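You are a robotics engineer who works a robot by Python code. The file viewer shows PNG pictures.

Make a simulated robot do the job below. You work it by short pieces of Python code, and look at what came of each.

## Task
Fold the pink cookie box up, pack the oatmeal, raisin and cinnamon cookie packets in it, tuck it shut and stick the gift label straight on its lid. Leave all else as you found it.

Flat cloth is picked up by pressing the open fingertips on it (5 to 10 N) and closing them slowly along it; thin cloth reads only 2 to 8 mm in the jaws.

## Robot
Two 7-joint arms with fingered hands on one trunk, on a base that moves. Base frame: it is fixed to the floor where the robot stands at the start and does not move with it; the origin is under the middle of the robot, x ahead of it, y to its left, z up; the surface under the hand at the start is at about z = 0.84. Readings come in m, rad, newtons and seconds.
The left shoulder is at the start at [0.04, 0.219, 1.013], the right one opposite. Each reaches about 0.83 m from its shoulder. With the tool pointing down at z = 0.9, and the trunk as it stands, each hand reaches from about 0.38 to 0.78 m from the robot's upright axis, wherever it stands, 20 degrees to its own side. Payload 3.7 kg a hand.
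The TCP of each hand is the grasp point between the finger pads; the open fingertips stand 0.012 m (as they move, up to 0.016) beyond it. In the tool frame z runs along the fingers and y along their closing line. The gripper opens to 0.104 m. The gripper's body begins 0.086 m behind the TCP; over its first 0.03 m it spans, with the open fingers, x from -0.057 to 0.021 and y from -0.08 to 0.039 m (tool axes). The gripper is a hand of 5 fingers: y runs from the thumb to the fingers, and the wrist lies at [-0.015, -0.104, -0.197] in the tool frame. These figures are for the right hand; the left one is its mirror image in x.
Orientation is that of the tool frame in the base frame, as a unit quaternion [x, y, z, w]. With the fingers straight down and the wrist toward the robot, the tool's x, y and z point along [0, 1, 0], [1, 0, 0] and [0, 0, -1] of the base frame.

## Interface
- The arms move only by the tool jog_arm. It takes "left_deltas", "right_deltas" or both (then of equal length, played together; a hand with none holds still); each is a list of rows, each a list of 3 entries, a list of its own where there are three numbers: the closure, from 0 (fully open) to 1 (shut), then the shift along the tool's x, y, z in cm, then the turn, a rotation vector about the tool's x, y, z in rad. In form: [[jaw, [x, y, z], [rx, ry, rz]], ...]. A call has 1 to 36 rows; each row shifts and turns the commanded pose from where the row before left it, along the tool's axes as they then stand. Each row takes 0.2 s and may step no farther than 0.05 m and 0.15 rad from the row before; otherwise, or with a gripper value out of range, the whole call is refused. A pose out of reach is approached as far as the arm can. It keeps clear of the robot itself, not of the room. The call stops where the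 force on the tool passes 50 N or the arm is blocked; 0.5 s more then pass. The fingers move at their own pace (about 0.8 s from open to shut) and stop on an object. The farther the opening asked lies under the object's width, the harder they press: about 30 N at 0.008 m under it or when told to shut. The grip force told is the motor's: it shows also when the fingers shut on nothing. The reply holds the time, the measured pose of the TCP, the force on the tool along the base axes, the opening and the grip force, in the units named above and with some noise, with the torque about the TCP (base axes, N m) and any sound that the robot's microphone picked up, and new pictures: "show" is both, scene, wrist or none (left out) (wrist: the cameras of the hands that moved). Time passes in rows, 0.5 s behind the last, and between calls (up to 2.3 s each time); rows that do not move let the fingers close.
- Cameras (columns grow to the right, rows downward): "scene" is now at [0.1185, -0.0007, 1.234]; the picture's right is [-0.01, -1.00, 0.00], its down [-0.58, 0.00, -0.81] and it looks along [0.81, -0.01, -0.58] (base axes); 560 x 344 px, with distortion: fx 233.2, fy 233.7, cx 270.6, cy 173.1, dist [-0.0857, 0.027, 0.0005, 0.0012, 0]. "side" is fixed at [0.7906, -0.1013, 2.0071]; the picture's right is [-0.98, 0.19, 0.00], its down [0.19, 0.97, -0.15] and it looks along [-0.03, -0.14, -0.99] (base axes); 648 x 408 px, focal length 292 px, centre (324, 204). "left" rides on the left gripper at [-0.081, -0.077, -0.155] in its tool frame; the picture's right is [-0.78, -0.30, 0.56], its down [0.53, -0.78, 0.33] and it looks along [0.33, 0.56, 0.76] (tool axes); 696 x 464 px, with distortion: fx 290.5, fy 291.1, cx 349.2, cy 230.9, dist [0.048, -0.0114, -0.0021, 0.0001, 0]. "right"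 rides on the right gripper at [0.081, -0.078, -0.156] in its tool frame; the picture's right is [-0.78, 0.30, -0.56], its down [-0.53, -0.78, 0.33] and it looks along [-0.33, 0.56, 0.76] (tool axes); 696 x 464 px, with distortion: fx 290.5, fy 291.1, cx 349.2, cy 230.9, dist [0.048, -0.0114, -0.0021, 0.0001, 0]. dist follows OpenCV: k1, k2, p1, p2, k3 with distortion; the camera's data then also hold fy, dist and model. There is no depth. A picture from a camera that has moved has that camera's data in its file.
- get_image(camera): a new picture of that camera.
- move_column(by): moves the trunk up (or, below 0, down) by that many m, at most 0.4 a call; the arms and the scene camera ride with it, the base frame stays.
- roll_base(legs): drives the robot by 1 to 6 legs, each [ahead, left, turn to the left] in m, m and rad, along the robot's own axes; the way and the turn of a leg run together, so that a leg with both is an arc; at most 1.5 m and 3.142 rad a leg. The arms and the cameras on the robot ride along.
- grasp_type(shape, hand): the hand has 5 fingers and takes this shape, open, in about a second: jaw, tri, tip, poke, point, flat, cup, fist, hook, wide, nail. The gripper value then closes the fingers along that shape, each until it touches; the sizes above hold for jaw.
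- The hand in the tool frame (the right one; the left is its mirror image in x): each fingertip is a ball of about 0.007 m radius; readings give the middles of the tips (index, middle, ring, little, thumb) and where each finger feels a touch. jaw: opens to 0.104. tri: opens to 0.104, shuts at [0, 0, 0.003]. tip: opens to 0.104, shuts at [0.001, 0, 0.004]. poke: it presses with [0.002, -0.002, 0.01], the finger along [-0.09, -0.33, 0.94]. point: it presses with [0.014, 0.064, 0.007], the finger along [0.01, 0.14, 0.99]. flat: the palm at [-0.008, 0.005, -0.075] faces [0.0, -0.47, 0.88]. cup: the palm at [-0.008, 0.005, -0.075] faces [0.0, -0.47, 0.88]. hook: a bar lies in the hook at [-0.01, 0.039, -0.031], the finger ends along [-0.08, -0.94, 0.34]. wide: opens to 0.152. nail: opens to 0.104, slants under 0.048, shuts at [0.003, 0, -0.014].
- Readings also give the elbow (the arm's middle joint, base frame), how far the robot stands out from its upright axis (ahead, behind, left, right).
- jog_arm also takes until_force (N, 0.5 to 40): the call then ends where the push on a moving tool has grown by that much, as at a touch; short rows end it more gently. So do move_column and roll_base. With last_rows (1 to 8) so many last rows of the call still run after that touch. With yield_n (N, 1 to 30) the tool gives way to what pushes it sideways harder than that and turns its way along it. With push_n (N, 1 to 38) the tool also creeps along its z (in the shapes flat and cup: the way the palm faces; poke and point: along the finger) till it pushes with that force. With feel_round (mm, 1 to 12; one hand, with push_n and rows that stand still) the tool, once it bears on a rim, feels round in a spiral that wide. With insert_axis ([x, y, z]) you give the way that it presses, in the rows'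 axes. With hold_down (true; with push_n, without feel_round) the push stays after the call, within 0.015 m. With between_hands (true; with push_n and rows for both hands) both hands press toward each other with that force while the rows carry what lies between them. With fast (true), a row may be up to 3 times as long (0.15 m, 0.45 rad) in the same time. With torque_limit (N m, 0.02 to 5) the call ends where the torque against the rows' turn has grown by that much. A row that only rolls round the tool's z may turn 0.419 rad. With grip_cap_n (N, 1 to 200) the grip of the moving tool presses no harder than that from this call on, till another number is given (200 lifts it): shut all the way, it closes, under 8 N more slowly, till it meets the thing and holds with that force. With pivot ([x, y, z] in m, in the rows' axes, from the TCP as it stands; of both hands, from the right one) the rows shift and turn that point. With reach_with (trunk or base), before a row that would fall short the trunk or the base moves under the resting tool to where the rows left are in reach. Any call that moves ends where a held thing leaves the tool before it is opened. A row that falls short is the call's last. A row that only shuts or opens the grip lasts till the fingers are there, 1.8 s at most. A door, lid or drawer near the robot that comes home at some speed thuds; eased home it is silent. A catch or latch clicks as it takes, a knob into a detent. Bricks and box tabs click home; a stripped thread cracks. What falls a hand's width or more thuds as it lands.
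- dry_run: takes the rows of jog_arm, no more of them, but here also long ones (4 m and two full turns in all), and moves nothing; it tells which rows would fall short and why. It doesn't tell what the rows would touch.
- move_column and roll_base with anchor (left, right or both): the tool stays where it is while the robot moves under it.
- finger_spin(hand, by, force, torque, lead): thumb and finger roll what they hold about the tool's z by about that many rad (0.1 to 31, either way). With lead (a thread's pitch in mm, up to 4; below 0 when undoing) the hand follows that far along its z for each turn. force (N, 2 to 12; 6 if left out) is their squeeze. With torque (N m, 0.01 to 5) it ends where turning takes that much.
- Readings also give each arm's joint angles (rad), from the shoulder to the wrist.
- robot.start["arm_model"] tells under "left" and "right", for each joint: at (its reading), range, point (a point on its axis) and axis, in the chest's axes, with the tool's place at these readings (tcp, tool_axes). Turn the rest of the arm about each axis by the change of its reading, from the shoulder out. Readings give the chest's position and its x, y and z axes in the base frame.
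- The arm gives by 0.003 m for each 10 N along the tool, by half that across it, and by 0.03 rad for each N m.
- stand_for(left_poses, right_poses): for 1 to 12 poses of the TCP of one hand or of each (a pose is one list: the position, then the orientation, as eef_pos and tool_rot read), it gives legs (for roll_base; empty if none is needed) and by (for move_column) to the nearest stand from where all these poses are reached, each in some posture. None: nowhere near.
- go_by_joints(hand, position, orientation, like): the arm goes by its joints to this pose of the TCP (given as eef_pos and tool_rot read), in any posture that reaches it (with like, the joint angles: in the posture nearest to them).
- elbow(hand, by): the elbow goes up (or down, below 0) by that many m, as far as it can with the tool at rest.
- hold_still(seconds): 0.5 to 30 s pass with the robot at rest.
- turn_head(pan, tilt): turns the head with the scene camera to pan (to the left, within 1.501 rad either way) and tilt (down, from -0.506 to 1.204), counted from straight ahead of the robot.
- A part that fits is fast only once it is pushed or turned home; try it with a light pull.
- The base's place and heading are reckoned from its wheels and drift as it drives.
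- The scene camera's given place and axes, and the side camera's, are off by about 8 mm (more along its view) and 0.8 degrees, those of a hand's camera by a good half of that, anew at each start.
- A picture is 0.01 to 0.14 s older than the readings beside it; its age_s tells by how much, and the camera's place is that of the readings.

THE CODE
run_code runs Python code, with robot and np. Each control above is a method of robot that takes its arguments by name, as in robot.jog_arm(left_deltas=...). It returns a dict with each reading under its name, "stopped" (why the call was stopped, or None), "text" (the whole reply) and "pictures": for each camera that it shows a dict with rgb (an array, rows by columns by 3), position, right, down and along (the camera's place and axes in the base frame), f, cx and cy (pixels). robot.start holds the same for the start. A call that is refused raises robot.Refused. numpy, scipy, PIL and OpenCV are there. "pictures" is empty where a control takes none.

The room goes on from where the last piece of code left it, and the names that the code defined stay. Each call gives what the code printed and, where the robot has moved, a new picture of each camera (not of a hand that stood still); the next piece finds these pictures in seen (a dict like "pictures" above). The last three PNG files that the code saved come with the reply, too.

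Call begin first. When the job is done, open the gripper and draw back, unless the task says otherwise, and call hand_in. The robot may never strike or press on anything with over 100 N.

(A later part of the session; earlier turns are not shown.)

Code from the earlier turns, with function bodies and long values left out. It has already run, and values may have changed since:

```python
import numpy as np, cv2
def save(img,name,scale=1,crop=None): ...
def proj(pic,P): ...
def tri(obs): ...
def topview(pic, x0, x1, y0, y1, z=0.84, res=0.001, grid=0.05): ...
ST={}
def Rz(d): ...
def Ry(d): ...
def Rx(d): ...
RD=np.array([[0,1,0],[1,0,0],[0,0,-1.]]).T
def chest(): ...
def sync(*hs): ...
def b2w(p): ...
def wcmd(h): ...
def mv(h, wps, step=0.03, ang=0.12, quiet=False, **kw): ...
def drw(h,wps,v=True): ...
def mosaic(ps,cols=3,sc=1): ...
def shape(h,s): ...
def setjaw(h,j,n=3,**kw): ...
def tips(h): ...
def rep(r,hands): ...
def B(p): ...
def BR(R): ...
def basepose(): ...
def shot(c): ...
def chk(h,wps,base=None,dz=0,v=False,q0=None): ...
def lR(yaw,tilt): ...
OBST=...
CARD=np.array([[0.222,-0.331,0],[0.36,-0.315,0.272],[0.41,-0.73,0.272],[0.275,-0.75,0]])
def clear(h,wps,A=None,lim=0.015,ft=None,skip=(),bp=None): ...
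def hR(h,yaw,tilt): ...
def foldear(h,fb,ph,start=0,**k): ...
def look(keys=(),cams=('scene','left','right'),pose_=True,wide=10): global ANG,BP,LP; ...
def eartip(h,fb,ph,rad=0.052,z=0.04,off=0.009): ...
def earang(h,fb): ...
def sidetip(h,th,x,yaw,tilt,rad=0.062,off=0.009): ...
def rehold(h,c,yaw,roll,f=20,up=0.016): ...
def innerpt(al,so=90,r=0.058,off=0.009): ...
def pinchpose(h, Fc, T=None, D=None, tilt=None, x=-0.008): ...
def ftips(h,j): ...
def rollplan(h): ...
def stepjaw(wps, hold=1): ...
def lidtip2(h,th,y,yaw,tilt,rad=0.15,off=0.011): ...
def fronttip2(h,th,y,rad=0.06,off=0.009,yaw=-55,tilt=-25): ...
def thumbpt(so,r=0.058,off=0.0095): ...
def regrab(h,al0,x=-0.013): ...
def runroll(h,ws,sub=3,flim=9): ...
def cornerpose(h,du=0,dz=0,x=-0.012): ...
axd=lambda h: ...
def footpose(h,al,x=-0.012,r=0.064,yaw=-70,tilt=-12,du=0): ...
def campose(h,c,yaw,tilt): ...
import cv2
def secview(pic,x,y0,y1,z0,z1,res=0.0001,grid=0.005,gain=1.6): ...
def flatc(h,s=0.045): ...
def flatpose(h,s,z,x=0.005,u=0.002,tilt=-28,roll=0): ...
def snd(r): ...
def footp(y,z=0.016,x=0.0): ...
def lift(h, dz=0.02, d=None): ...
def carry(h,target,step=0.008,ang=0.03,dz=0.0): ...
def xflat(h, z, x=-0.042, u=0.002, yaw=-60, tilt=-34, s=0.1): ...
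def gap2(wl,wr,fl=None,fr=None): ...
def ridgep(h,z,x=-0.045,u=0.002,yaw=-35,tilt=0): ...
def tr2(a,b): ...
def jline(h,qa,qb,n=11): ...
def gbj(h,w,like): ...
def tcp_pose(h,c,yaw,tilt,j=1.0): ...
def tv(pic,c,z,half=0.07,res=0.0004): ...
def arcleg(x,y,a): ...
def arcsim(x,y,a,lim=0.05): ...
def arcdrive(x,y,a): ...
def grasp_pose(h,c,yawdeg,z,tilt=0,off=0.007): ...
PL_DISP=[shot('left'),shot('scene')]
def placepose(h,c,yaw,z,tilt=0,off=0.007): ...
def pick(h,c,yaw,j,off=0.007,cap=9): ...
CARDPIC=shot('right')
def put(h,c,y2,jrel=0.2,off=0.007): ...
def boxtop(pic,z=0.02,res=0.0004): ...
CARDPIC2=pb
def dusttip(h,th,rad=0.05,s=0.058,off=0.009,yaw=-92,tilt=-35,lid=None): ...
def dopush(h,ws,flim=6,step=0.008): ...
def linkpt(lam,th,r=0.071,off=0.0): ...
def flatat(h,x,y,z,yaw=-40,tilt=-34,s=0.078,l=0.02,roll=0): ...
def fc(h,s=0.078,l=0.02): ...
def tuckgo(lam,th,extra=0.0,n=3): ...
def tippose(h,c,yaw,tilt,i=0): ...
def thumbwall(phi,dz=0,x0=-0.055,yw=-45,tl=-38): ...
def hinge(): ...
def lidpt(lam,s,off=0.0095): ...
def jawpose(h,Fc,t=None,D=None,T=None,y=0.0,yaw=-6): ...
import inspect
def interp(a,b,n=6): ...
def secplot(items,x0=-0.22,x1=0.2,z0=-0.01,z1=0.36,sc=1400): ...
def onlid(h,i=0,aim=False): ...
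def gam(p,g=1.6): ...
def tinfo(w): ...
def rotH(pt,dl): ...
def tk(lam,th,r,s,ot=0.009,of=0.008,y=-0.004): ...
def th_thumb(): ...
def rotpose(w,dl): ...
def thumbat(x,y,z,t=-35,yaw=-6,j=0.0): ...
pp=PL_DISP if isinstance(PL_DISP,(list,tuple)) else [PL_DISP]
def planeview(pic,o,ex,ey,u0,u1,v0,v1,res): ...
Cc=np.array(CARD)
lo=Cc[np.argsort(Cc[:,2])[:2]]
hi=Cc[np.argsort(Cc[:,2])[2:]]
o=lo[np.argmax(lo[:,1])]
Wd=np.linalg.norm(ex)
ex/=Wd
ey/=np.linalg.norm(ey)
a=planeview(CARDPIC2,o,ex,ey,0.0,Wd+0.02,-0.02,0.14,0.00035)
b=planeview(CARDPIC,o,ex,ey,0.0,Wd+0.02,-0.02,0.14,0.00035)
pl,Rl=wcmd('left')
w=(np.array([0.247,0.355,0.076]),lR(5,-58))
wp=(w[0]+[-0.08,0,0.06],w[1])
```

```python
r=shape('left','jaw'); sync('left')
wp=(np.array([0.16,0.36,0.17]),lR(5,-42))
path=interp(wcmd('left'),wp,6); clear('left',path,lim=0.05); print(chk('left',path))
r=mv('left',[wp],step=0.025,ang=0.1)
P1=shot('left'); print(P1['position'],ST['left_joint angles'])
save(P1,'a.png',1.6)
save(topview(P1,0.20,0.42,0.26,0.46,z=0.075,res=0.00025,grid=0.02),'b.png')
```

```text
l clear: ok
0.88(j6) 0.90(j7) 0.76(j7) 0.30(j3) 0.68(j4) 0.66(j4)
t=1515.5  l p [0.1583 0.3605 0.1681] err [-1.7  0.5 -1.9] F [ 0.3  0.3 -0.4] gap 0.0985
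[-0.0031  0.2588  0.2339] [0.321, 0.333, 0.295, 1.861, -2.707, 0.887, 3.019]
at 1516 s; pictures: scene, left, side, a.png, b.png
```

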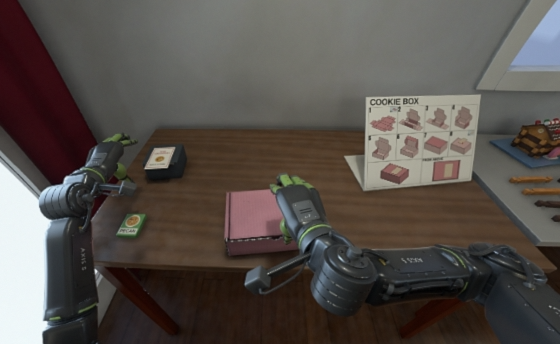

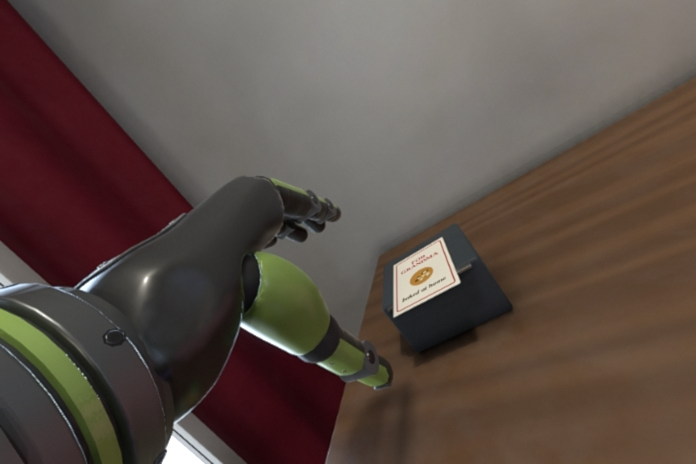

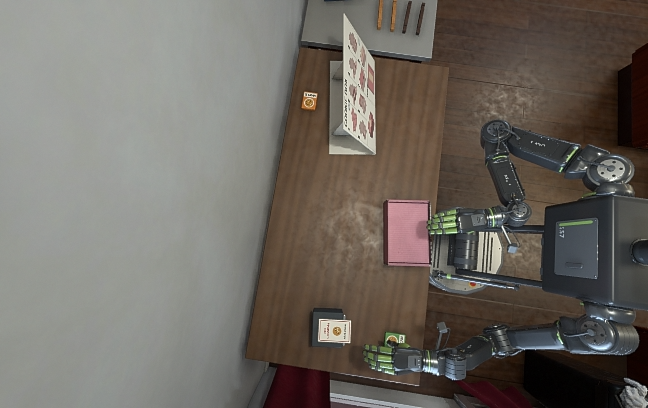

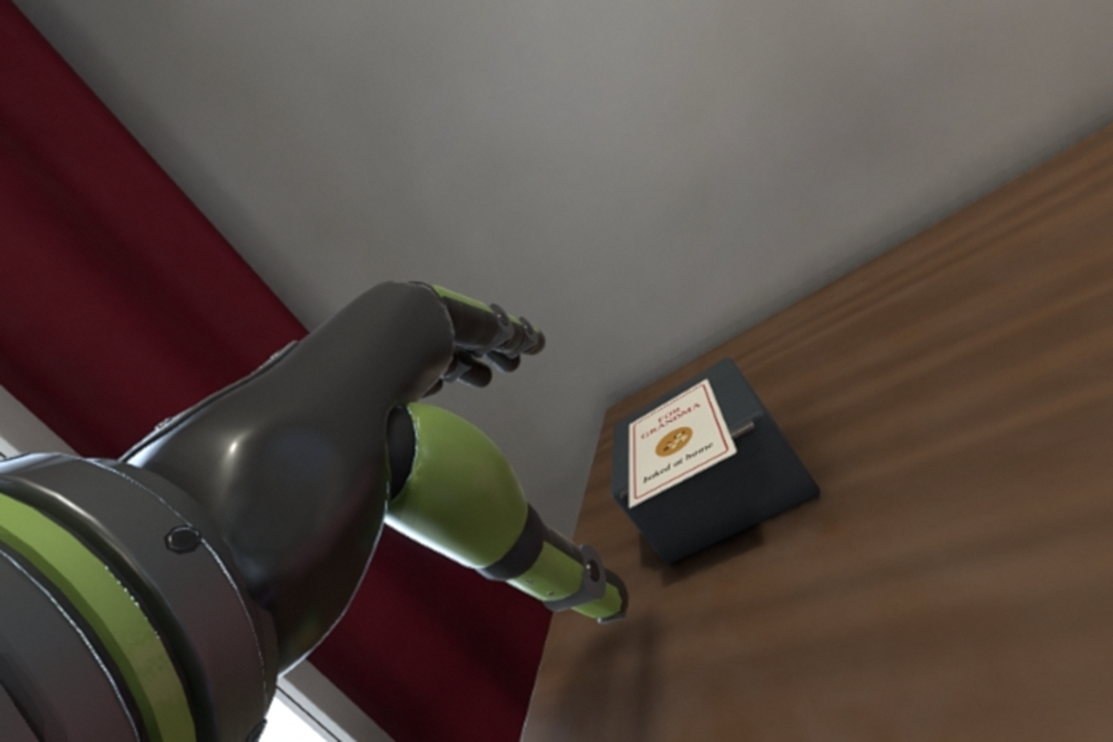

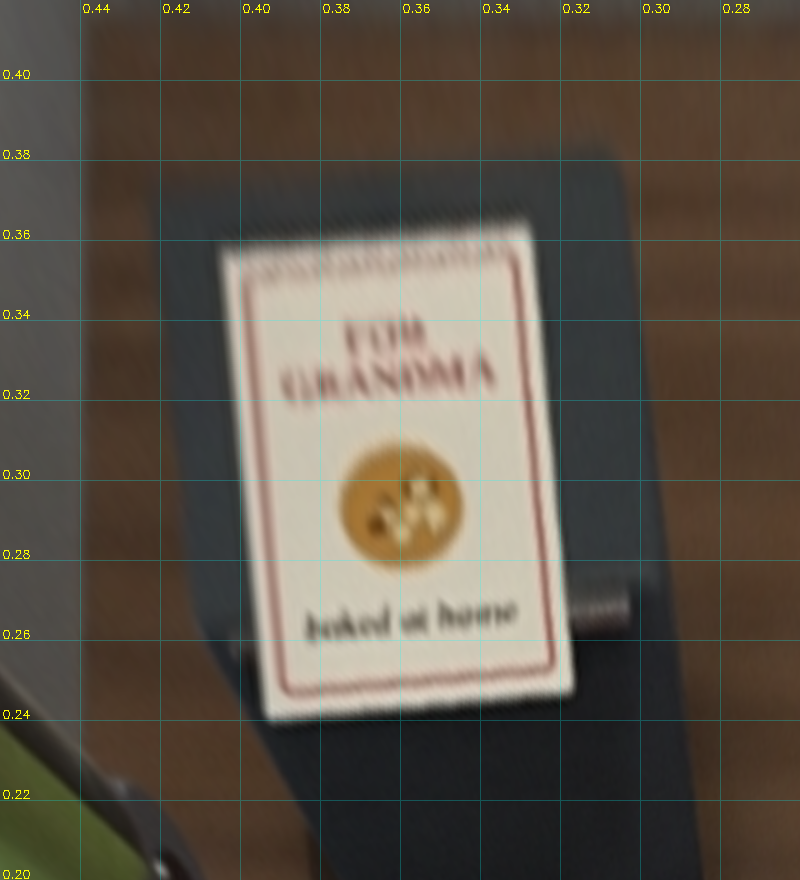

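```python
print(robot.start['arm_model']['left']['range'])
q0=[0.3,0.5,0.0,1.8,0.2,-0.8,0.2]
wg=(np.array([0.25,0.356,0.08]),lR(5,-58))
wplace=(B((-0.05,-0.019,0.10)),BR(hR('left',0,-50)))
wmid=(np.array([0.12,0.2,0.17]),lR(5,-52))
print(chk('left',[wp,(wg[0]+[-0.05,0,0],wg[1]),wg,(wg[0]+[-0.05,0,0.06],wg[1]),wmid,wplace],v=True,q0=q0))
for yaw in (-15,-30):
    wg2=(wg[0],lR(5+yaw,-58)); wpl2=(wplace[0],BR(hR('left',yaw,-50)))
    print(yaw,chk('left',[wp,wg2,(wg2[0]+[-0.05,0,0.06],wg2[1]),(wmid[0],wg2[1]),wpl2],v=True,q0=q0))
```

```text
[[-1.15192, 2.96706], [-0.40143, 2.56563], [-2.56563, 2.56563], [0.03491, 2.51327], [-2.86234, 2.86234], [-2.00713, 2.00713], [-3.00197, 3.00197]]
[ 0.27  0.61  0.08  1.85  0.38 -0.76  0.25] elbow [-0.31  0.37  0.11] wrist [-0.05  0.36  0.25]
[ 0.22  0.42  0.04  1.46  0.23 -0.05  0.17] elbow [-0.31  0.32  0.08] wrist [-0.02  0.35  0.1 ]
[ 0.4   0.42 -0.05  1.23  0.23  0.02  0.17] elbow [-0.26  0.32  0.09] wrist [0.03 0.35 0.1 ]
[ 0.25  0.46  0.06  1.61  0.24 -0.23  0.2 ] elbow [-0.31  0.33  0.08] wrist [-0.02  0.35  0.16]
[ 0.13  0.25 -0.14  2.13 -0.28 -0.75  0.47] elbow [-0.34  0.26  0.05] wrist [-0.1   0.2   0.21]
[ 0.17  0.01 -0.98  1.92 -1.18 -1.23  1.09] elbow [-0.33  0.18  0.04] wrist [-0.19 -0.06  0.15]
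0.66(j4) 0.82(j2) 0.82(j2) 0.86(j2) 0.38(j4) 0.41(j2)
[ 0.27  0.61  0.08  1.85  0.38 -0.76  0.25] elbow [-0.31  0.37  0.11] wrist [-0.05  0.36  0.25]
[ 0.65  0.82 -0.79  1.06  0.75  0.36  0.29] elbow [-0.25  0.41  0.18] wrist [0.03 0.41 0.1 ]
[ 0.38  0.93 -0.43  1.46  0.88  0.12  0.1 ] elbow [-0.31  0.44  0.18] wrist [-0.02  0.41  0.16]
[ 0.07  0.3   0.02  2.06  0.42 -0.45 -0.06] elbow [-0.36  0.28  0.05] wrist [-0.1   0.25  0.19]
[ 0.07  0.1  -0.83  2.05 -0.94 -0.88  0.92] elbow [-0.36  0.21  0.04] wrist [-0.19 -0.    0.15]
-15 0.66(j4) 1.02(j4) 1.05(j4) 0.46(j4) 0.46(j4)
[ 0.27  0.61  0.08  1.85  0.38 -0.76  0.25] elbow [-0.31  0.37  0.11] wrist [-0.05  0.36  0.25]
[ 0.93  0.8  -1.22  0.7   0.47  0.76  0.82] elbow [-0.21  0.41  0.22] wrist [0.05 0.46 0.1 ]
[ 0.79  1.09 -1.06  1.21  0.53  0.53  0.75] elbow [-0.27  0.46  0.25] wrist [0.   0.46 0.16]
[ 0.15  0.8  -0.24  1.93  0.87 -0.13 -0.03] elbow [-0.34  0.41  0.13] wrist [-0.08  0.31  0.19]
[-0.04  0.09 -0.58  2.11 -0.34 -0.54  0.35] elbow [-0.39  0.21  0.04] wrist [-0.17  0.05  0.15]
-30 0.66(j4) 0.66(j4) 1.18(j4) 0.58(j4) 0.41(j4)
at 1516 s; pictures: none, as the robot has not moved
```

```python
wh=(np.array([0.12,0.30,0.32]),lR(5,-42))
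print(drw('left',[wh]))
r=mv('left',[wh],step=0.03)
print(ST['left_joint angles'], chk('left',[wh],v=True,q0=[0.5,0.5,0.1,1.9,0.3,-1.1,0.2]))
```

```text
left left hand would fall short: row 1 (row 1: joint 5, 7 at its end (1 is at the shoulder); short by 0.022 m and 0.017 rad; another posture of the arm reaches the last pose; with reach_with the robot looks for a place from which the rows are in reach)
False
t=1517.2  l p [0.1237 0.3102 0.2995] err [  3.7  10.2 -20.5] F [-0.7  0.5  0.1] gap 0.0985
   | left hand out of reach, approached as far as the arm can: row 6 (row 6: joint 5, 7 at its end (1 is at the shoulder); short by 0.02 m and 0.017 rad)
[ 0.61  0.73 -0.05  2.14  0.4  -1.29  0.47] elbow [-0.24  0.4   0.17] wrist [-0.09  0.3   0.4 ]
[0.627, 0.19, 0.314, 2.126, -2.861, 1.422, 3.011] 0.37(j4)
at 1517 s; pictures: scene, left, side
```

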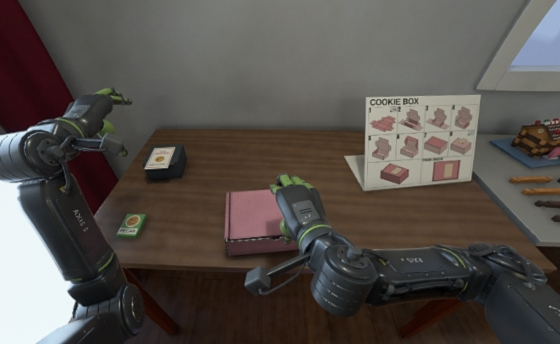

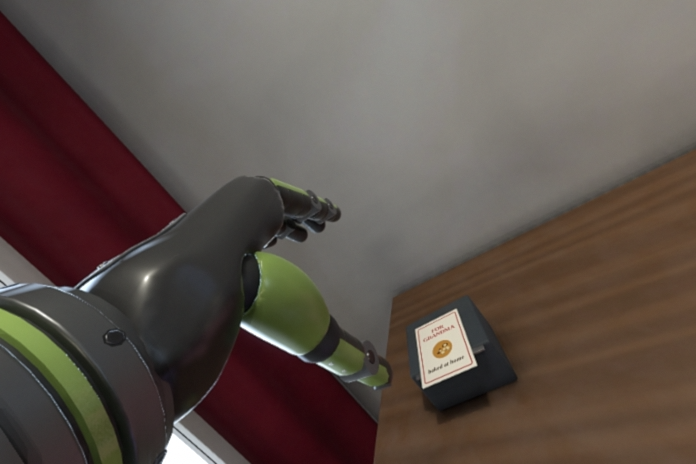

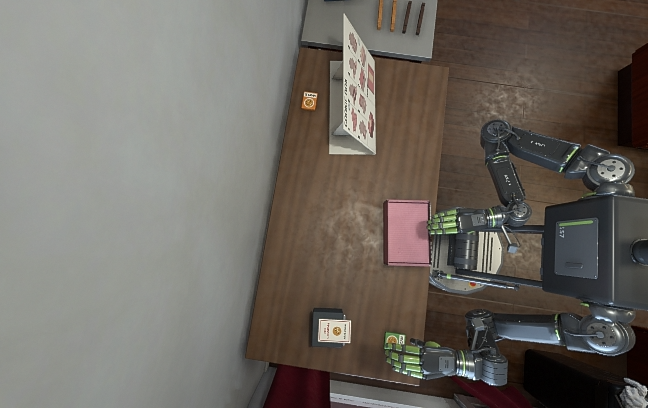

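```python
sync('left'); P2=shot('left')
try:
    r=gbj('left',wh,[0.61,0.6,0.05,2.14,0.35,-1.29,0.3]); print(r['stopped'],snd(r))
except robot.Refused as e: print('refused',e)
```

```text
t=1522.6  l p [0.12   0.3007 0.3203] F [ 0.1 -0.1  0.2] gap 0.0985
[0.887, 1.206, -0.606, 2.15, 0.452, -1.063, 0.997]
None []
at 1523 s; pictures: scene, left, side
```

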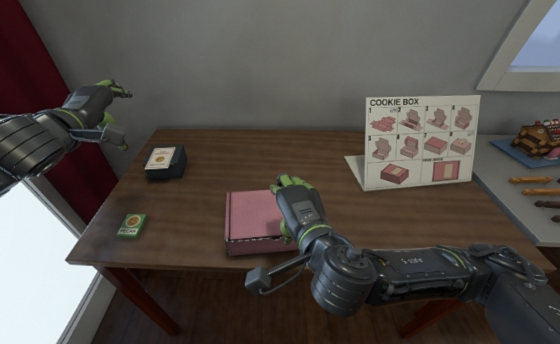

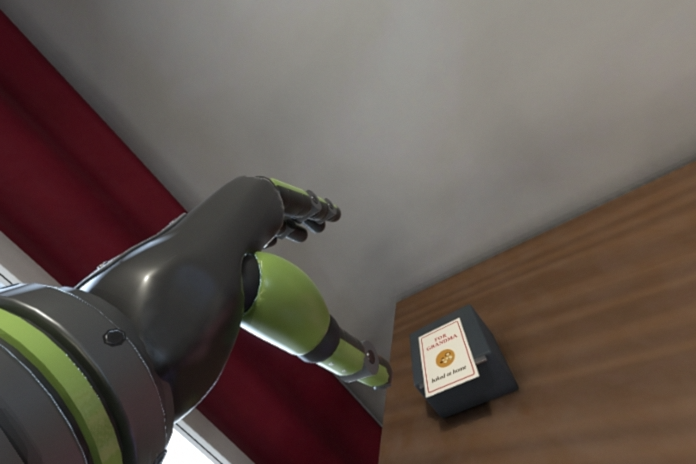

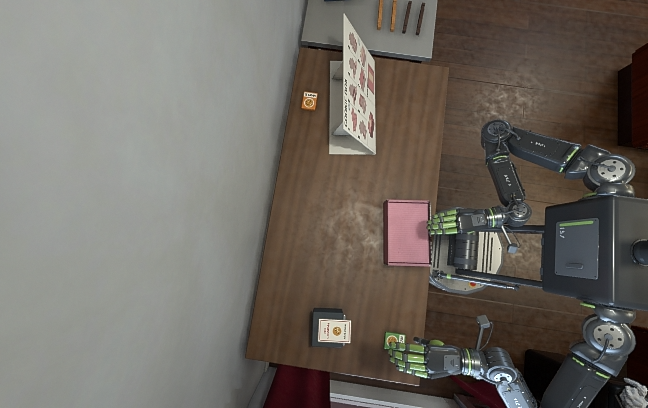

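```python
P3=shot('left')
wq=(np.array([0.185,0.356,0.115]),lR(5,-55))
path=interp(wcmd('left'),wq,6); clear('left',path,lim=0.05); print(chk('left',path,v=True))
if drw('left',[wq]): r=mv('left',[wq],step=0.02,ang=0.1)
P4=shot('left'); print(P4['position'],ST['left_joint angles'], b2w(ST['left_elbow']))
save(P4,'a.png',1.6)
def labelquad(pic,z,x0=0.2,x1=0.42,y0=0.26,y1=0.46,res=0.00025):
    im=topview(pic,x0,x1,y0,y1,z=z,res=res,grid=0); g=im.astype(float).min(2)
    th=(np.percentile(g,95)+np.percentile(g,30))/2
    m=(g>th).astype(np.uint8); m=cv2.morphologyEx(m,cv2.MORPH_OPEN,np.ones((3,3)))
    cs,_=cv2.findContours(m,cv2.RETR_EXTERNAL,cv2.CHAIN_APPROX_NONE); c=max(cs,key=cv2.contourArea)[:,0].astype(float)
    bx=cv2.boxPoints(cv2.minAreaRect(c.astype(np.float32))); Ls=[]
    for i in range(4):
        a,b=bx[i],bx[(i+1)%4]; u=(b-a)/np.linalg.norm(b-a); n=np.array([-u[1],u[0]]); t=(c-a)@u/np.linalg.norm(b-a); d=np.abs((c-a)@n)
        k=c[(t>0.1)&(t<0.9)&(d<25)]; l=cv2.fitLine(k.astype(np.float32),cv2.DIST_HUBER,0,0.01,0.01).ravel(); Ls.append(l)
    Q=[]
    for i in range(4):
        l1,l2=Ls[i-1],Ls[i]; t=np.linalg.solve(np.array([l1[:2],-l2[:2]]).T,l2[2:]-l1[2:]); q=l1[2:]+t[0]*l1[:2]; Q.append([x1-q[1]*res,y1-q[0]*res,z])
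    Q=np.array(Q); c0=Q.mean(0); o=np.argsort(np.arctan2(Q[:,1]-c0[1],Q[:,0]-c0[0])); return Q[o]
QQ=[]
for P in (P1,P2,P3,P4):
    Q=labelquad(P,0.078); QQ.append(proj(P,Q)); print(np.round(Q[:,:2],4).tolist())
LC=[]
for i in range(4):
    p,res=tri([(P,q[i][0],q[i][1]) for P,q in zip((P1,P2,P3,P4),QQ)]); print(np.round(p,4),res); LC.append(p)
LC=np.array(LC); print([round(np.linalg.norm(LC[i]-LC[i-1]),4) for i in range(4)])
```

```text
l clear: ok
[ 0.91  1.21 -0.64  2.14  0.45 -1.05  1.01] elbow [-0.29  0.48  0.29] wrist [-0.09  0.3   0.4 ]
[ 0.75  1.22 -0.63  2.1   0.25 -0.91  1.12] elbow [-0.3   0.49  0.28] wrist [-0.08  0.31  0.35]
[ 0.58  1.18 -0.58  2.03  0.03 -0.78  1.23] elbow [-0.31  0.48  0.25] wrist [-0.07  0.32  0.3 ]
[ 0.41  1.08 -0.49  1.93 -0.17 -0.66  1.29] elbow [-0.32  0.47  0.22] wrist [-0.06  0.33  0.24]
[ 0.29  0.92 -0.36  1.79 -0.37 -0.5   1.3 ] elbow [-0.32  0.44  0.17] wrist [-0.05  0.34  0.19]
[ 0.22  0.72 -0.21  1.63 -0.55 -0.3   1.27] elbow [-0.33  0.4   0.12] wrist [-0.04  0.35  0.14]
0.37(j4) 0.41(j4) 0.48(j4) 0.59(j4) 0.72(j4) 0.88(j4)
left every row is in reach
t=1525.3  l p [0.185  0.3537 0.1154] err [ 0.  -2.3  0.4] F [ 0.7 -0.7  0.8] gap 0.0985
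[0.0134 0.2516 0.1393] [0.265, 0.846, -0.377, 1.648, -0.726, -0.389, 1.588] [-0.3261  0.425   0.1502]
[[0.2425, 0.3156], [0.3569, 0.3261], [0.3499, 0.4019], [0.2356, 0.3911]]
[[0.2436, 0.315], [0.3578, 0.3255], [0.3505, 0.4017], [0.2364, 0.391]]
[[0.2427, 0.3148], [0.3565, 0.3256], [0.3492, 0.4017], [0.2352, 0.3905]]
[[0.236, 0.3132], [0.3461, 0.3233], [0.3388, 0.3964], [0.2292, 0.3863]]
[0.2457 0.316  0.0755] [np.float64(0.0005410045073883307), np.float64(0.00028067052105059124), np.float64(0.0004954978416171851), np.float64(0.00022067938180674558)]
[0.3605 0.3266 0.0757] [np.float64(0.0006995718105327264), np.float64(0.00031960661027409027), np.float64(0.0005860263637786819), np.float64(0.0003895624077707734)]
[0.3532 0.4032 0.0757] [np.float64(0.00077667071173184), np.float64(0.00020282504987893565), np.float64(0.0006828539237615519), np.float64(0.0005527021126530487)]
[0.2382 0.3923 0.0757] [np.float64(0.000630058570067796), np.float64(0.00025872435357426177), np.float64(0.0006484291483114949), np.float64(0.0004383844861225917)]
[np.float64(0.0767), np.float64(0.1153), np.float64(0.0769), np.float64(0.1156)]
at 1525 s; pictures: scene, left, side, a.png
```

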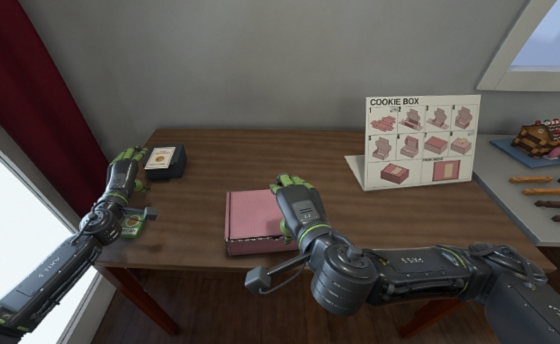

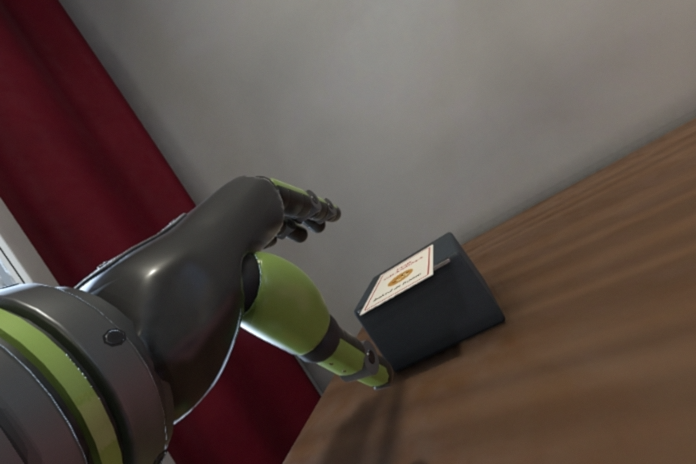

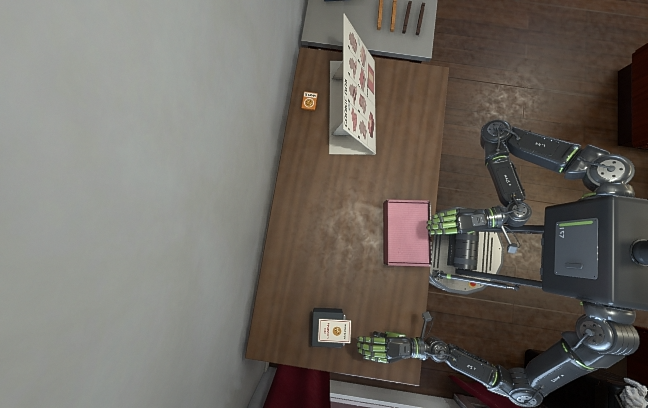

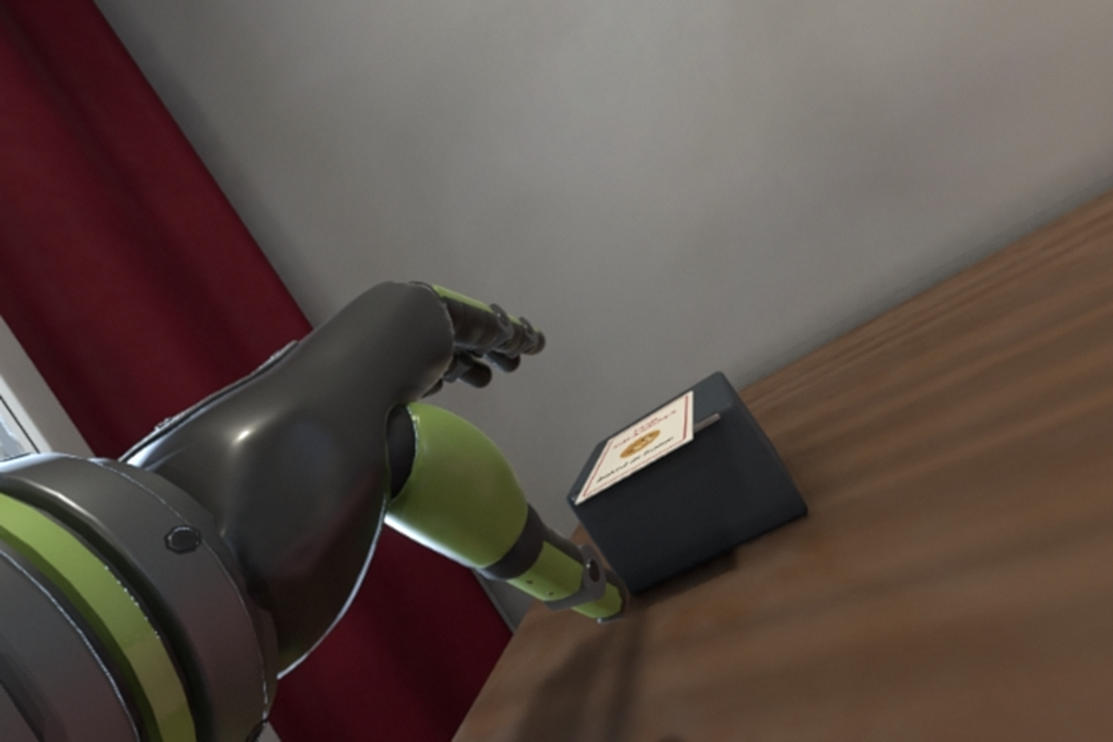

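```python
r=shape('left','tri'); sync('left')
print(ST['left_fingertips'])
r=setjaw('left',1.0,n=4,grip_cap_n=4); print(ST['left_fingertips'],ST['left_opening'] if 'left_opening' in ST else [k for k in ST if 'left' in k])
FT_SHUT=np.array(ST['left_fingertips']); PS=shot('left')
r=setjaw('left',0.7,n=4); print(ST['left_fingertips']); rep(r,('left',))
FT_OP=np.array(ST['left_fingertips']); PO=shot('left')
save(mosaic([gam(PS,1.3)[150:420,200:520],gam(PO,1.3)[150:420,200:520]],2),'a.png',2)
```

```text
[[-0.008, 0.0557, 0.0043], [0.0082, 0.0594, 0.0046], [0.0252, -0.0076, -0.0507], [0.0367, -0.009, -0.0568], [-0.0004, -0.0599, 0.0018]]
[[-0.0081, 0.0154, 0.0038], [0.0076, 0.0038, 0.0042], [0.0253, -0.0071, -0.0553], [0.0361, -0.0076, -0.0618], [0.0, -0.0064, 0.004]] ['left_eef_pos', 'left_tool_rot', 'left_contact_force', 'left_moment', 'left_finger_gap', 'left_gripper_force', 'left_shape', 'left_fingertips', 'left_joint angles', 'left_elbow', 'trunk travel left (down, up)', "left joints allow a turn about the tool's z of", 'left_mean force', 'left_touch', 'stopped in row 8 (left hand)', 'left_still pressing with', 'stopped in row 9 (left hand)', 'left hand out of reach, approached as far as the arm can', 'stopped in row 7 (left hand)', 'stopped in row 15 (left hand)', 'stopped in row 6 (left hand)']
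[[-0.0084, 0.0231, 0.0043], [0.0074, 0.0219, 0.0038], [0.0253, -0.0071, -0.0553], [0.0361, -0.0076, -0.0618], [0.0001, -0.0225, 0.0029]]
t=1534.2  l p [0.1847 0.3535 0.1157] err [ 0.1  0.  -0.1] F [ 0.  -0.7 -0.1] Fm [-0.1 -0.  -0.1] gap 0.0307
at 1534 s; pictures: scene, left, side, a.png
```

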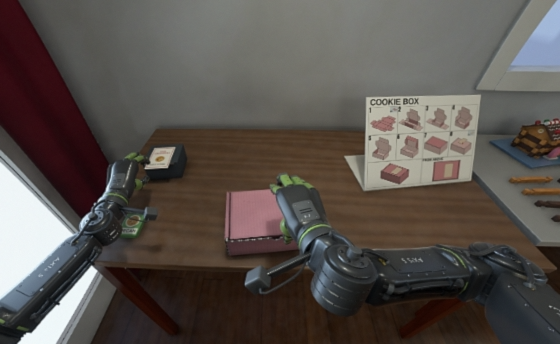

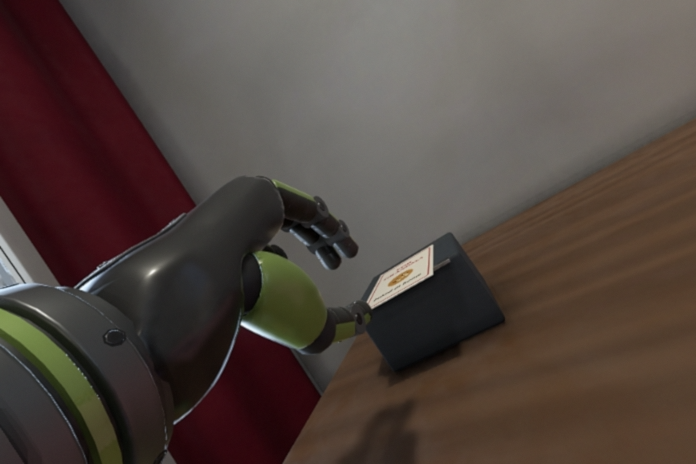

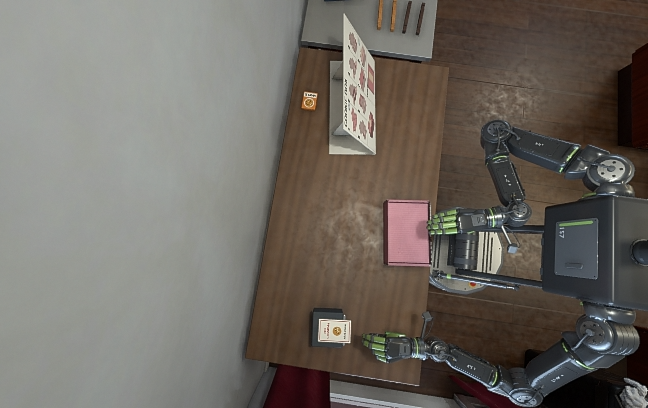

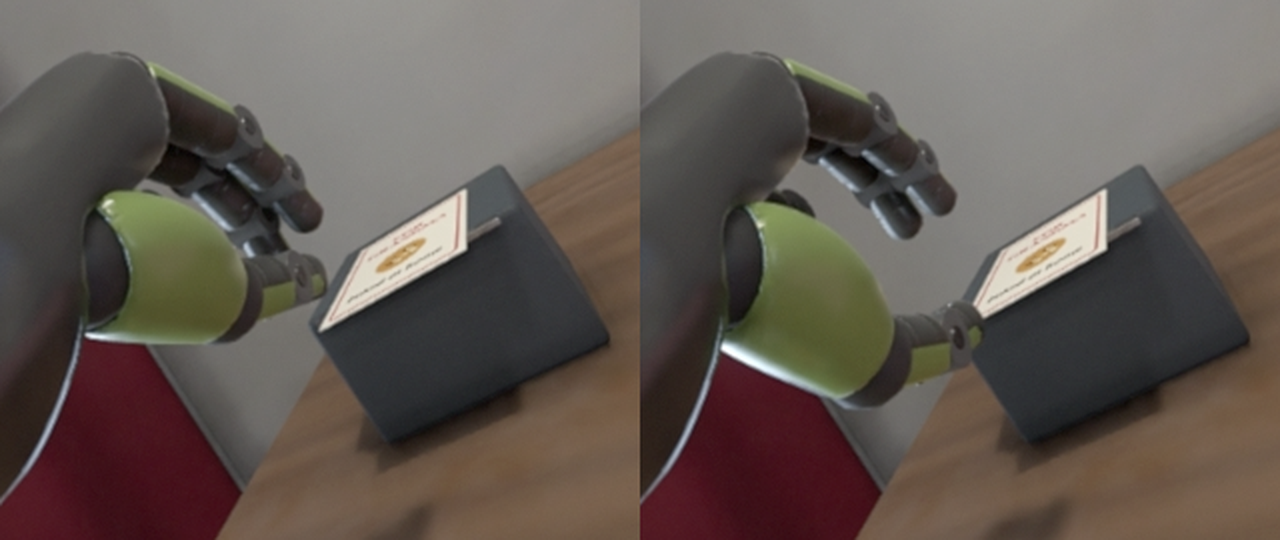

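```python
r=shape('left','tip'); sync('left')
print(ST['left_fingertips'])
r=setjaw('left',1.0,n=4,grip_cap_n=5); print(ST['left_fingertips']); rep(r,('left',))
FT_SHUT=np.array(ST['left_fingertips']); PS=shot('left')
r=setjaw('left',0.75,n=4); print(ST['left_fingertips']); rep(r,('left',))
FT_OP=np.array(ST['left_fingertips']); PO=shot('left')
save(mosaic([gam(PS,1.3)[150:420,200:520],gam(PO,1.3)[150:420,200:520]],2),'a.png',2)
```

```text
[[-0.0009, 0.0584, 0.0018], [0.0091, -0.0032, -0.0456], [0.0253, -0.0071, -0.0553], [0.0361, -0.0076, -0.0618], [-0.0003, -0.0589, 0.0017]]
[[-0.0021, 0.0034, 0.0041], [0.0094, -0.0044, -0.0533], [0.0247, -0.0067, -0.0607], [0.0362, -0.0067, -0.0682], [-0.0001, -0.0085, 0.0031]]
t=1539.8  l p [0.1847 0.3535 0.1157] F [ 0.8  0.6 -0.6] Fm [-0.1  0.1  0. ] gap 0.0000 grip 5.0
[[-0.0001, 0.0201, 0.0039], [0.0076, -0.0035, -0.0473], [0.0239, -0.0076, -0.0551], [0.036, -0.0092, -0.0616], [0.0009, -0.0214, 0.0028]]
t=1541.5  l p [0.1847 0.3535 0.1157] F [-0.2 -0.3  0.1] Fm [-0.   0.1  0. ] gap 0.0261
at 1542 s; pictures: scene, left, side, a.png
```

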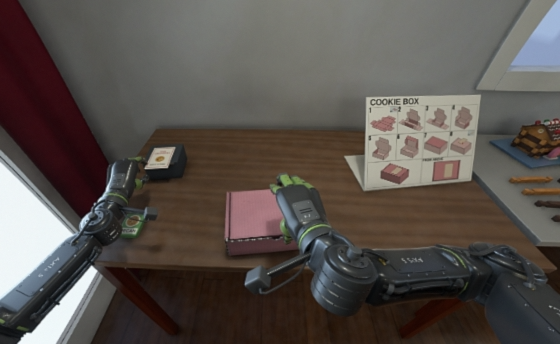

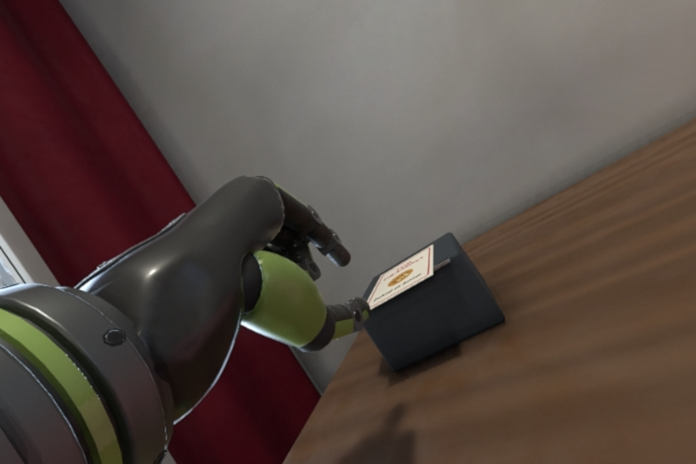

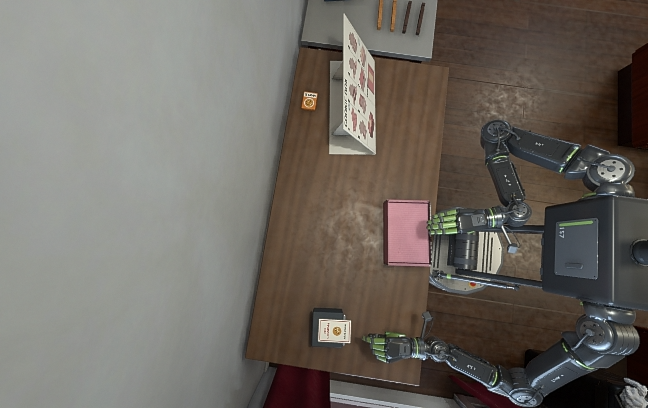

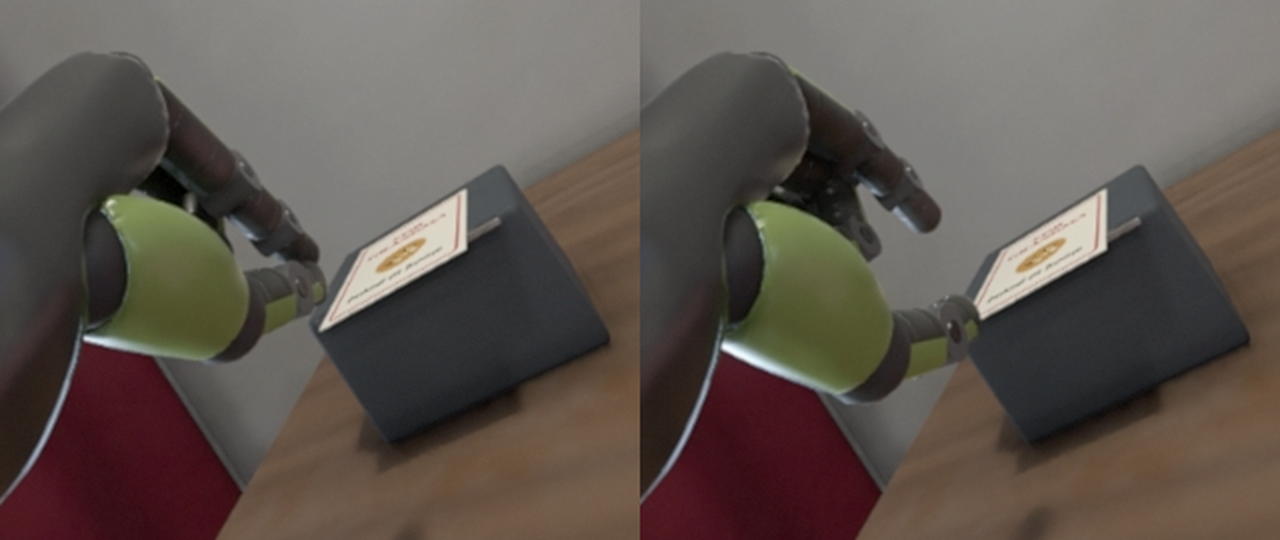

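```python
ne=(LC[0]+LC[3])/2; fe=(LC[1]+LC[2])/2; ul=(fe-ne)/np.linalg.norm(fe-ne); yawL=np.degrees(np.arctan2(ul[1],ul[0])); print(ne,yawL)
PIN=np.array([-0.0005,-0.0015,0.0036])
Rg=lR(yawL,-57); cg=ne+0.0125*ul
wg=(cg-Rg@PIN,Rg); wpre=(wg[0]-0.032*ul,Rg)
clear('left',[wpre,wg],lim=0.04,ft=FT_OP)
if drw('left',[wpre,wg]): r=mv('left',[wpre,wpre+(None,2)],step=0.01)
print(np.round(tips('left')[[0,4]],4), b2w(ST['left_elbow']))
P5=shot('left'); Q=labelquad(P5,0.0756); print(np.round(Q,4))
im=gam(P5,1.3).copy(); im=cv2.resize(im,None,fx=3,fy=3,interpolation=cv2.INTER_CUBIC)
for q in list(proj(P5,LC))+list(proj(P5,np.array([cg]))): cv2.circle(im,(int((q[0]+.5)*3),int((q[1]+.5)*3)),4,(0,255,255),1)
save(im,'a.png',1,(650,500,1650,1250))
```

```text
[0.2419 0.3541 0.0756] 5.350439891964346
l clear: disp -14mm thumb@1, pecan 26mm wrist@1
left every row is in reach
t=1543.2  l p [0.2198 0.3536 0.0781] err [-0.5  1.  -0.7] F [-0.4 -0.9 -0.3] Fm [-0.  -0.   0.3] gap 0.0261
[[0.234  0.3548 0.0928]
 [0.2104 0.3537 0.0587]] [-0.2977  0.3564  0.1028]
[[0.2419 0.3154 0.0756]
 [0.3627 0.3269 0.0756]
 [0.3524 0.4012 0.0756]
 [0.2324 0.3903 0.0756]]
at 1543 s; pictures: scene, left, side, a.png
```

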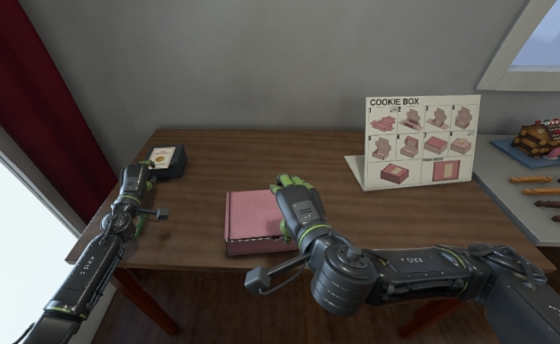

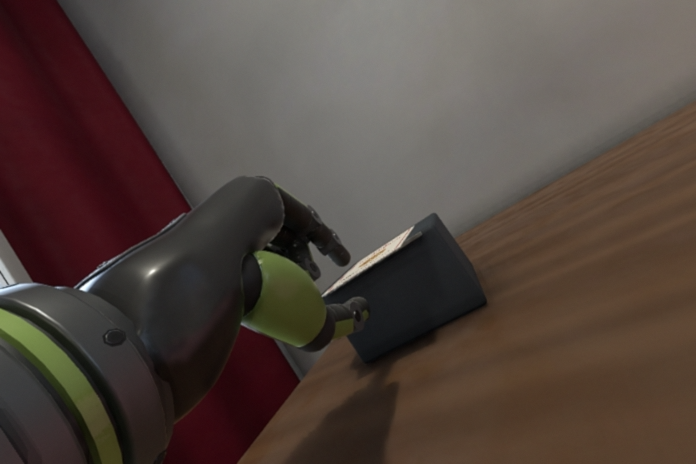

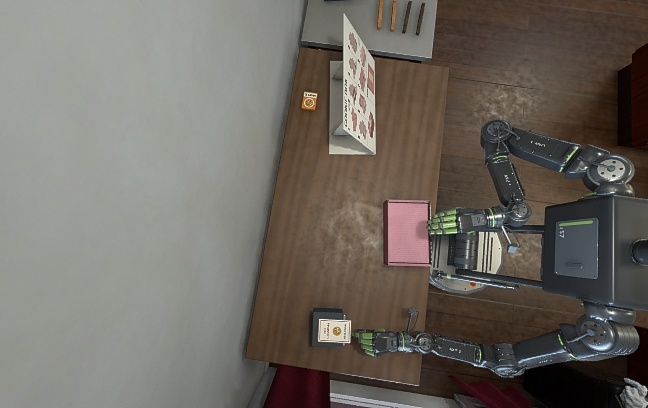

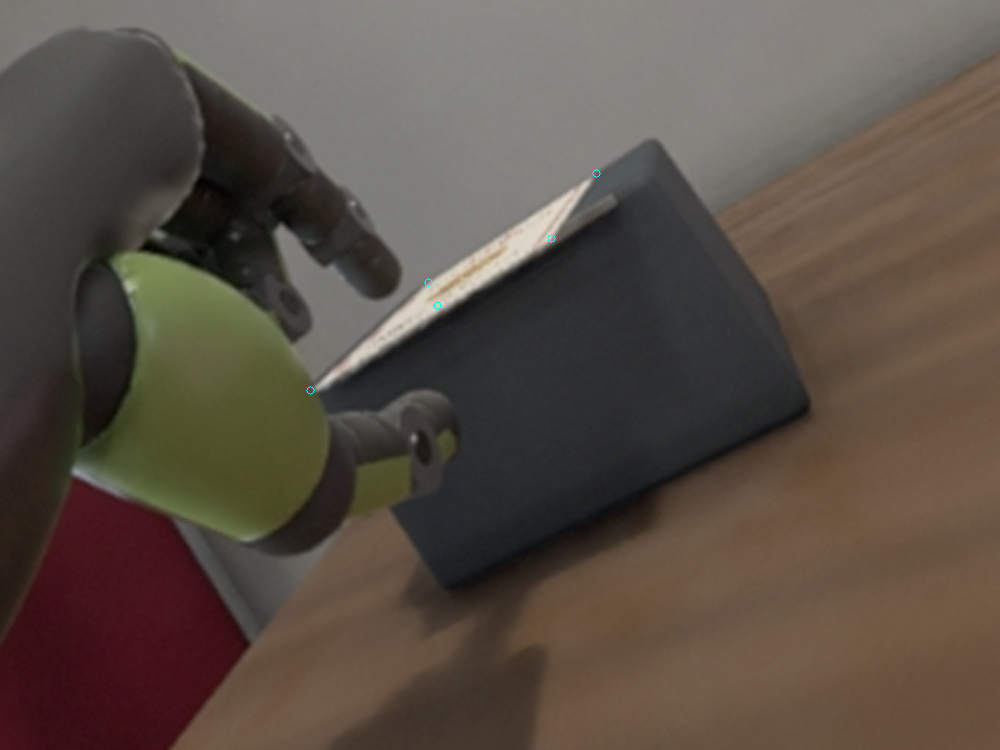

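```python
r=mv('left',[wg,wg+(None,2)],step=0.005,until_force=2.5)
print(np.round(tips('left')[[0,4]],4))
r=setjaw('left',0.9,n=3); rep(r,('left',)); print(np.round(tips('left')[[0,4]],4))
Pa=shot('left')
r=setjaw('left',1.0,n=5,grip_cap_n=5); rep(r,('left',)); print(np.round(tips('left')[[0,4]],4),ST['left_fingertips'],snd(r))
Pb=shot('left')
save(mosaic([gam(Pa,1.3)[170:400,230:530],gam(Pb,1.3)[170:400,230:530]],2),'a.png',2.2)
```

```text
t=1545.4  l p [0.2518 0.3567 0.0778] err [-0.4  1.1 -1. ] F [ 0.5  0.2 -0.2] Fm [-0.2  0.1  0.1] gap 0.0261
[[0.2659 0.3579 0.0925]
 [0.2424 0.3568 0.0583]]
t=1546.9  l p [0.2518 0.3567 0.0779] err [-0.4  1.1 -0.9] F [-0.2 -0.2 -0.6] Fm [ 0.1  0.1 -0.1] gap 0.0126
[[0.2621 0.3566 0.0854]
 [0.247  0.3565 0.0657]]
t=1548.9  l p [0.2516 0.3566 0.0783] err [-0.5  1.  -0.5] F [-0.1 -0.4 -0.4] Fm [-0.1  0.1  0.1] gap 0.0020 grip 5.3 touch: [[-0.0011, 0.0021, 0.0066], -, -, -, [0.0003, -0.0069, -0.0068]]
[[0.2585 0.3569 0.082 ]
 [0.2494 0.3564 0.0695]] [[-0.0004, 0.0069, 0.0038], [0.009, -0.0032, -0.0574], [0.0248, -0.0063, -0.0637], [0.0372, -0.0066, -0.069], [-0.0001, -0.0086, 0.003]] []
at 1549 s; pictures: scene, left, side, a.png
```

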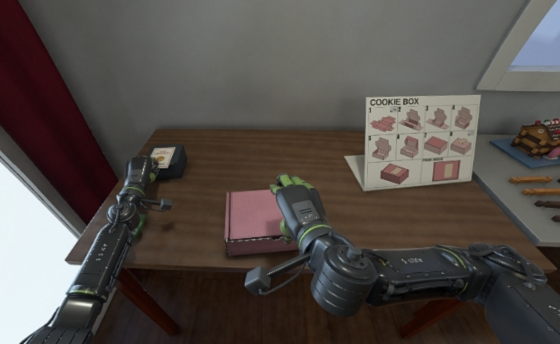

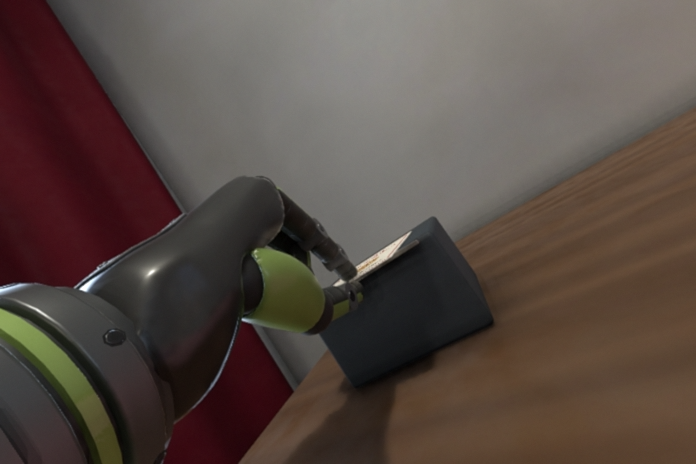

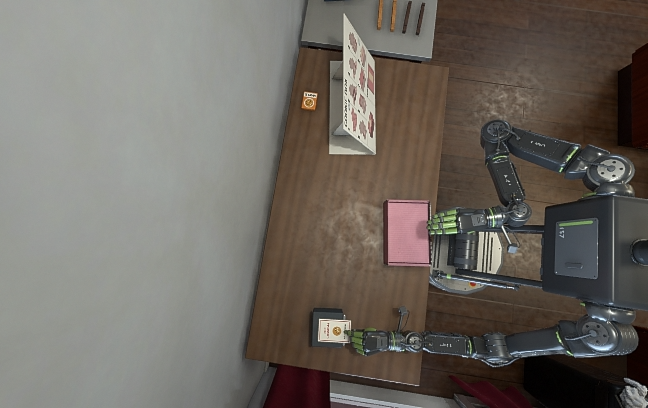

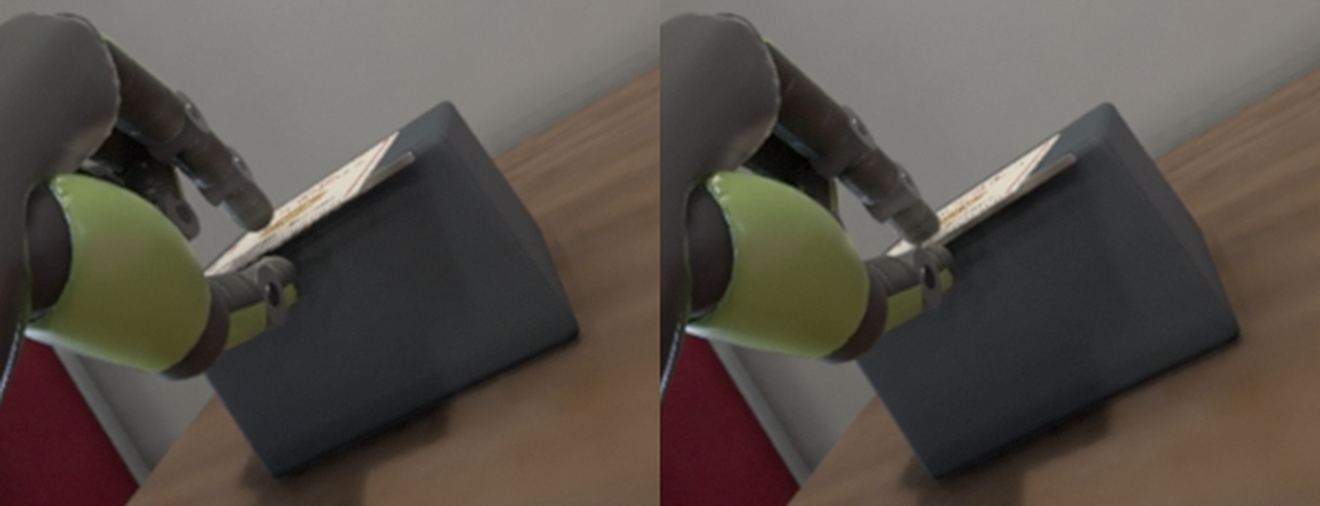

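```python
def pinpose(c,yaw,tilt,roll=0):
    R=Rz(yaw)@Rx(roll)@Ry(tilt)@RD; return (np.array(c)-R@PIN,R)
w=pinpose(cg+[0,0,0.015],yawL,-61)
r=mv('left',[w,w+(None,2)],step=0.003,ang=0.03,until_force=3); print(snd(r))
Pa=shot('left'); Ps=shot('scene')
save(gam(Pa,1.3),'a.png',3.5,(230,150,530,400))
save(gam(Ps,1.3),'b.png',7,(100,120,220,210))
```

```text
t=1550.5  l p [0.2513 0.3578 0.0929] err [-0.6  2.2 -0.8] F [0.3 0.2 0.4] Fm [ 0.1 -0.3 -0. ] gap 0.0015 grip 4.7 touch: [[-0.0009, 0.0011, 0.0057], -, -, -, [-0.0008, -0.0021, 0.0005]]
[]
at 1551 s; pictures: scene, left, side, a.png, b.png
```

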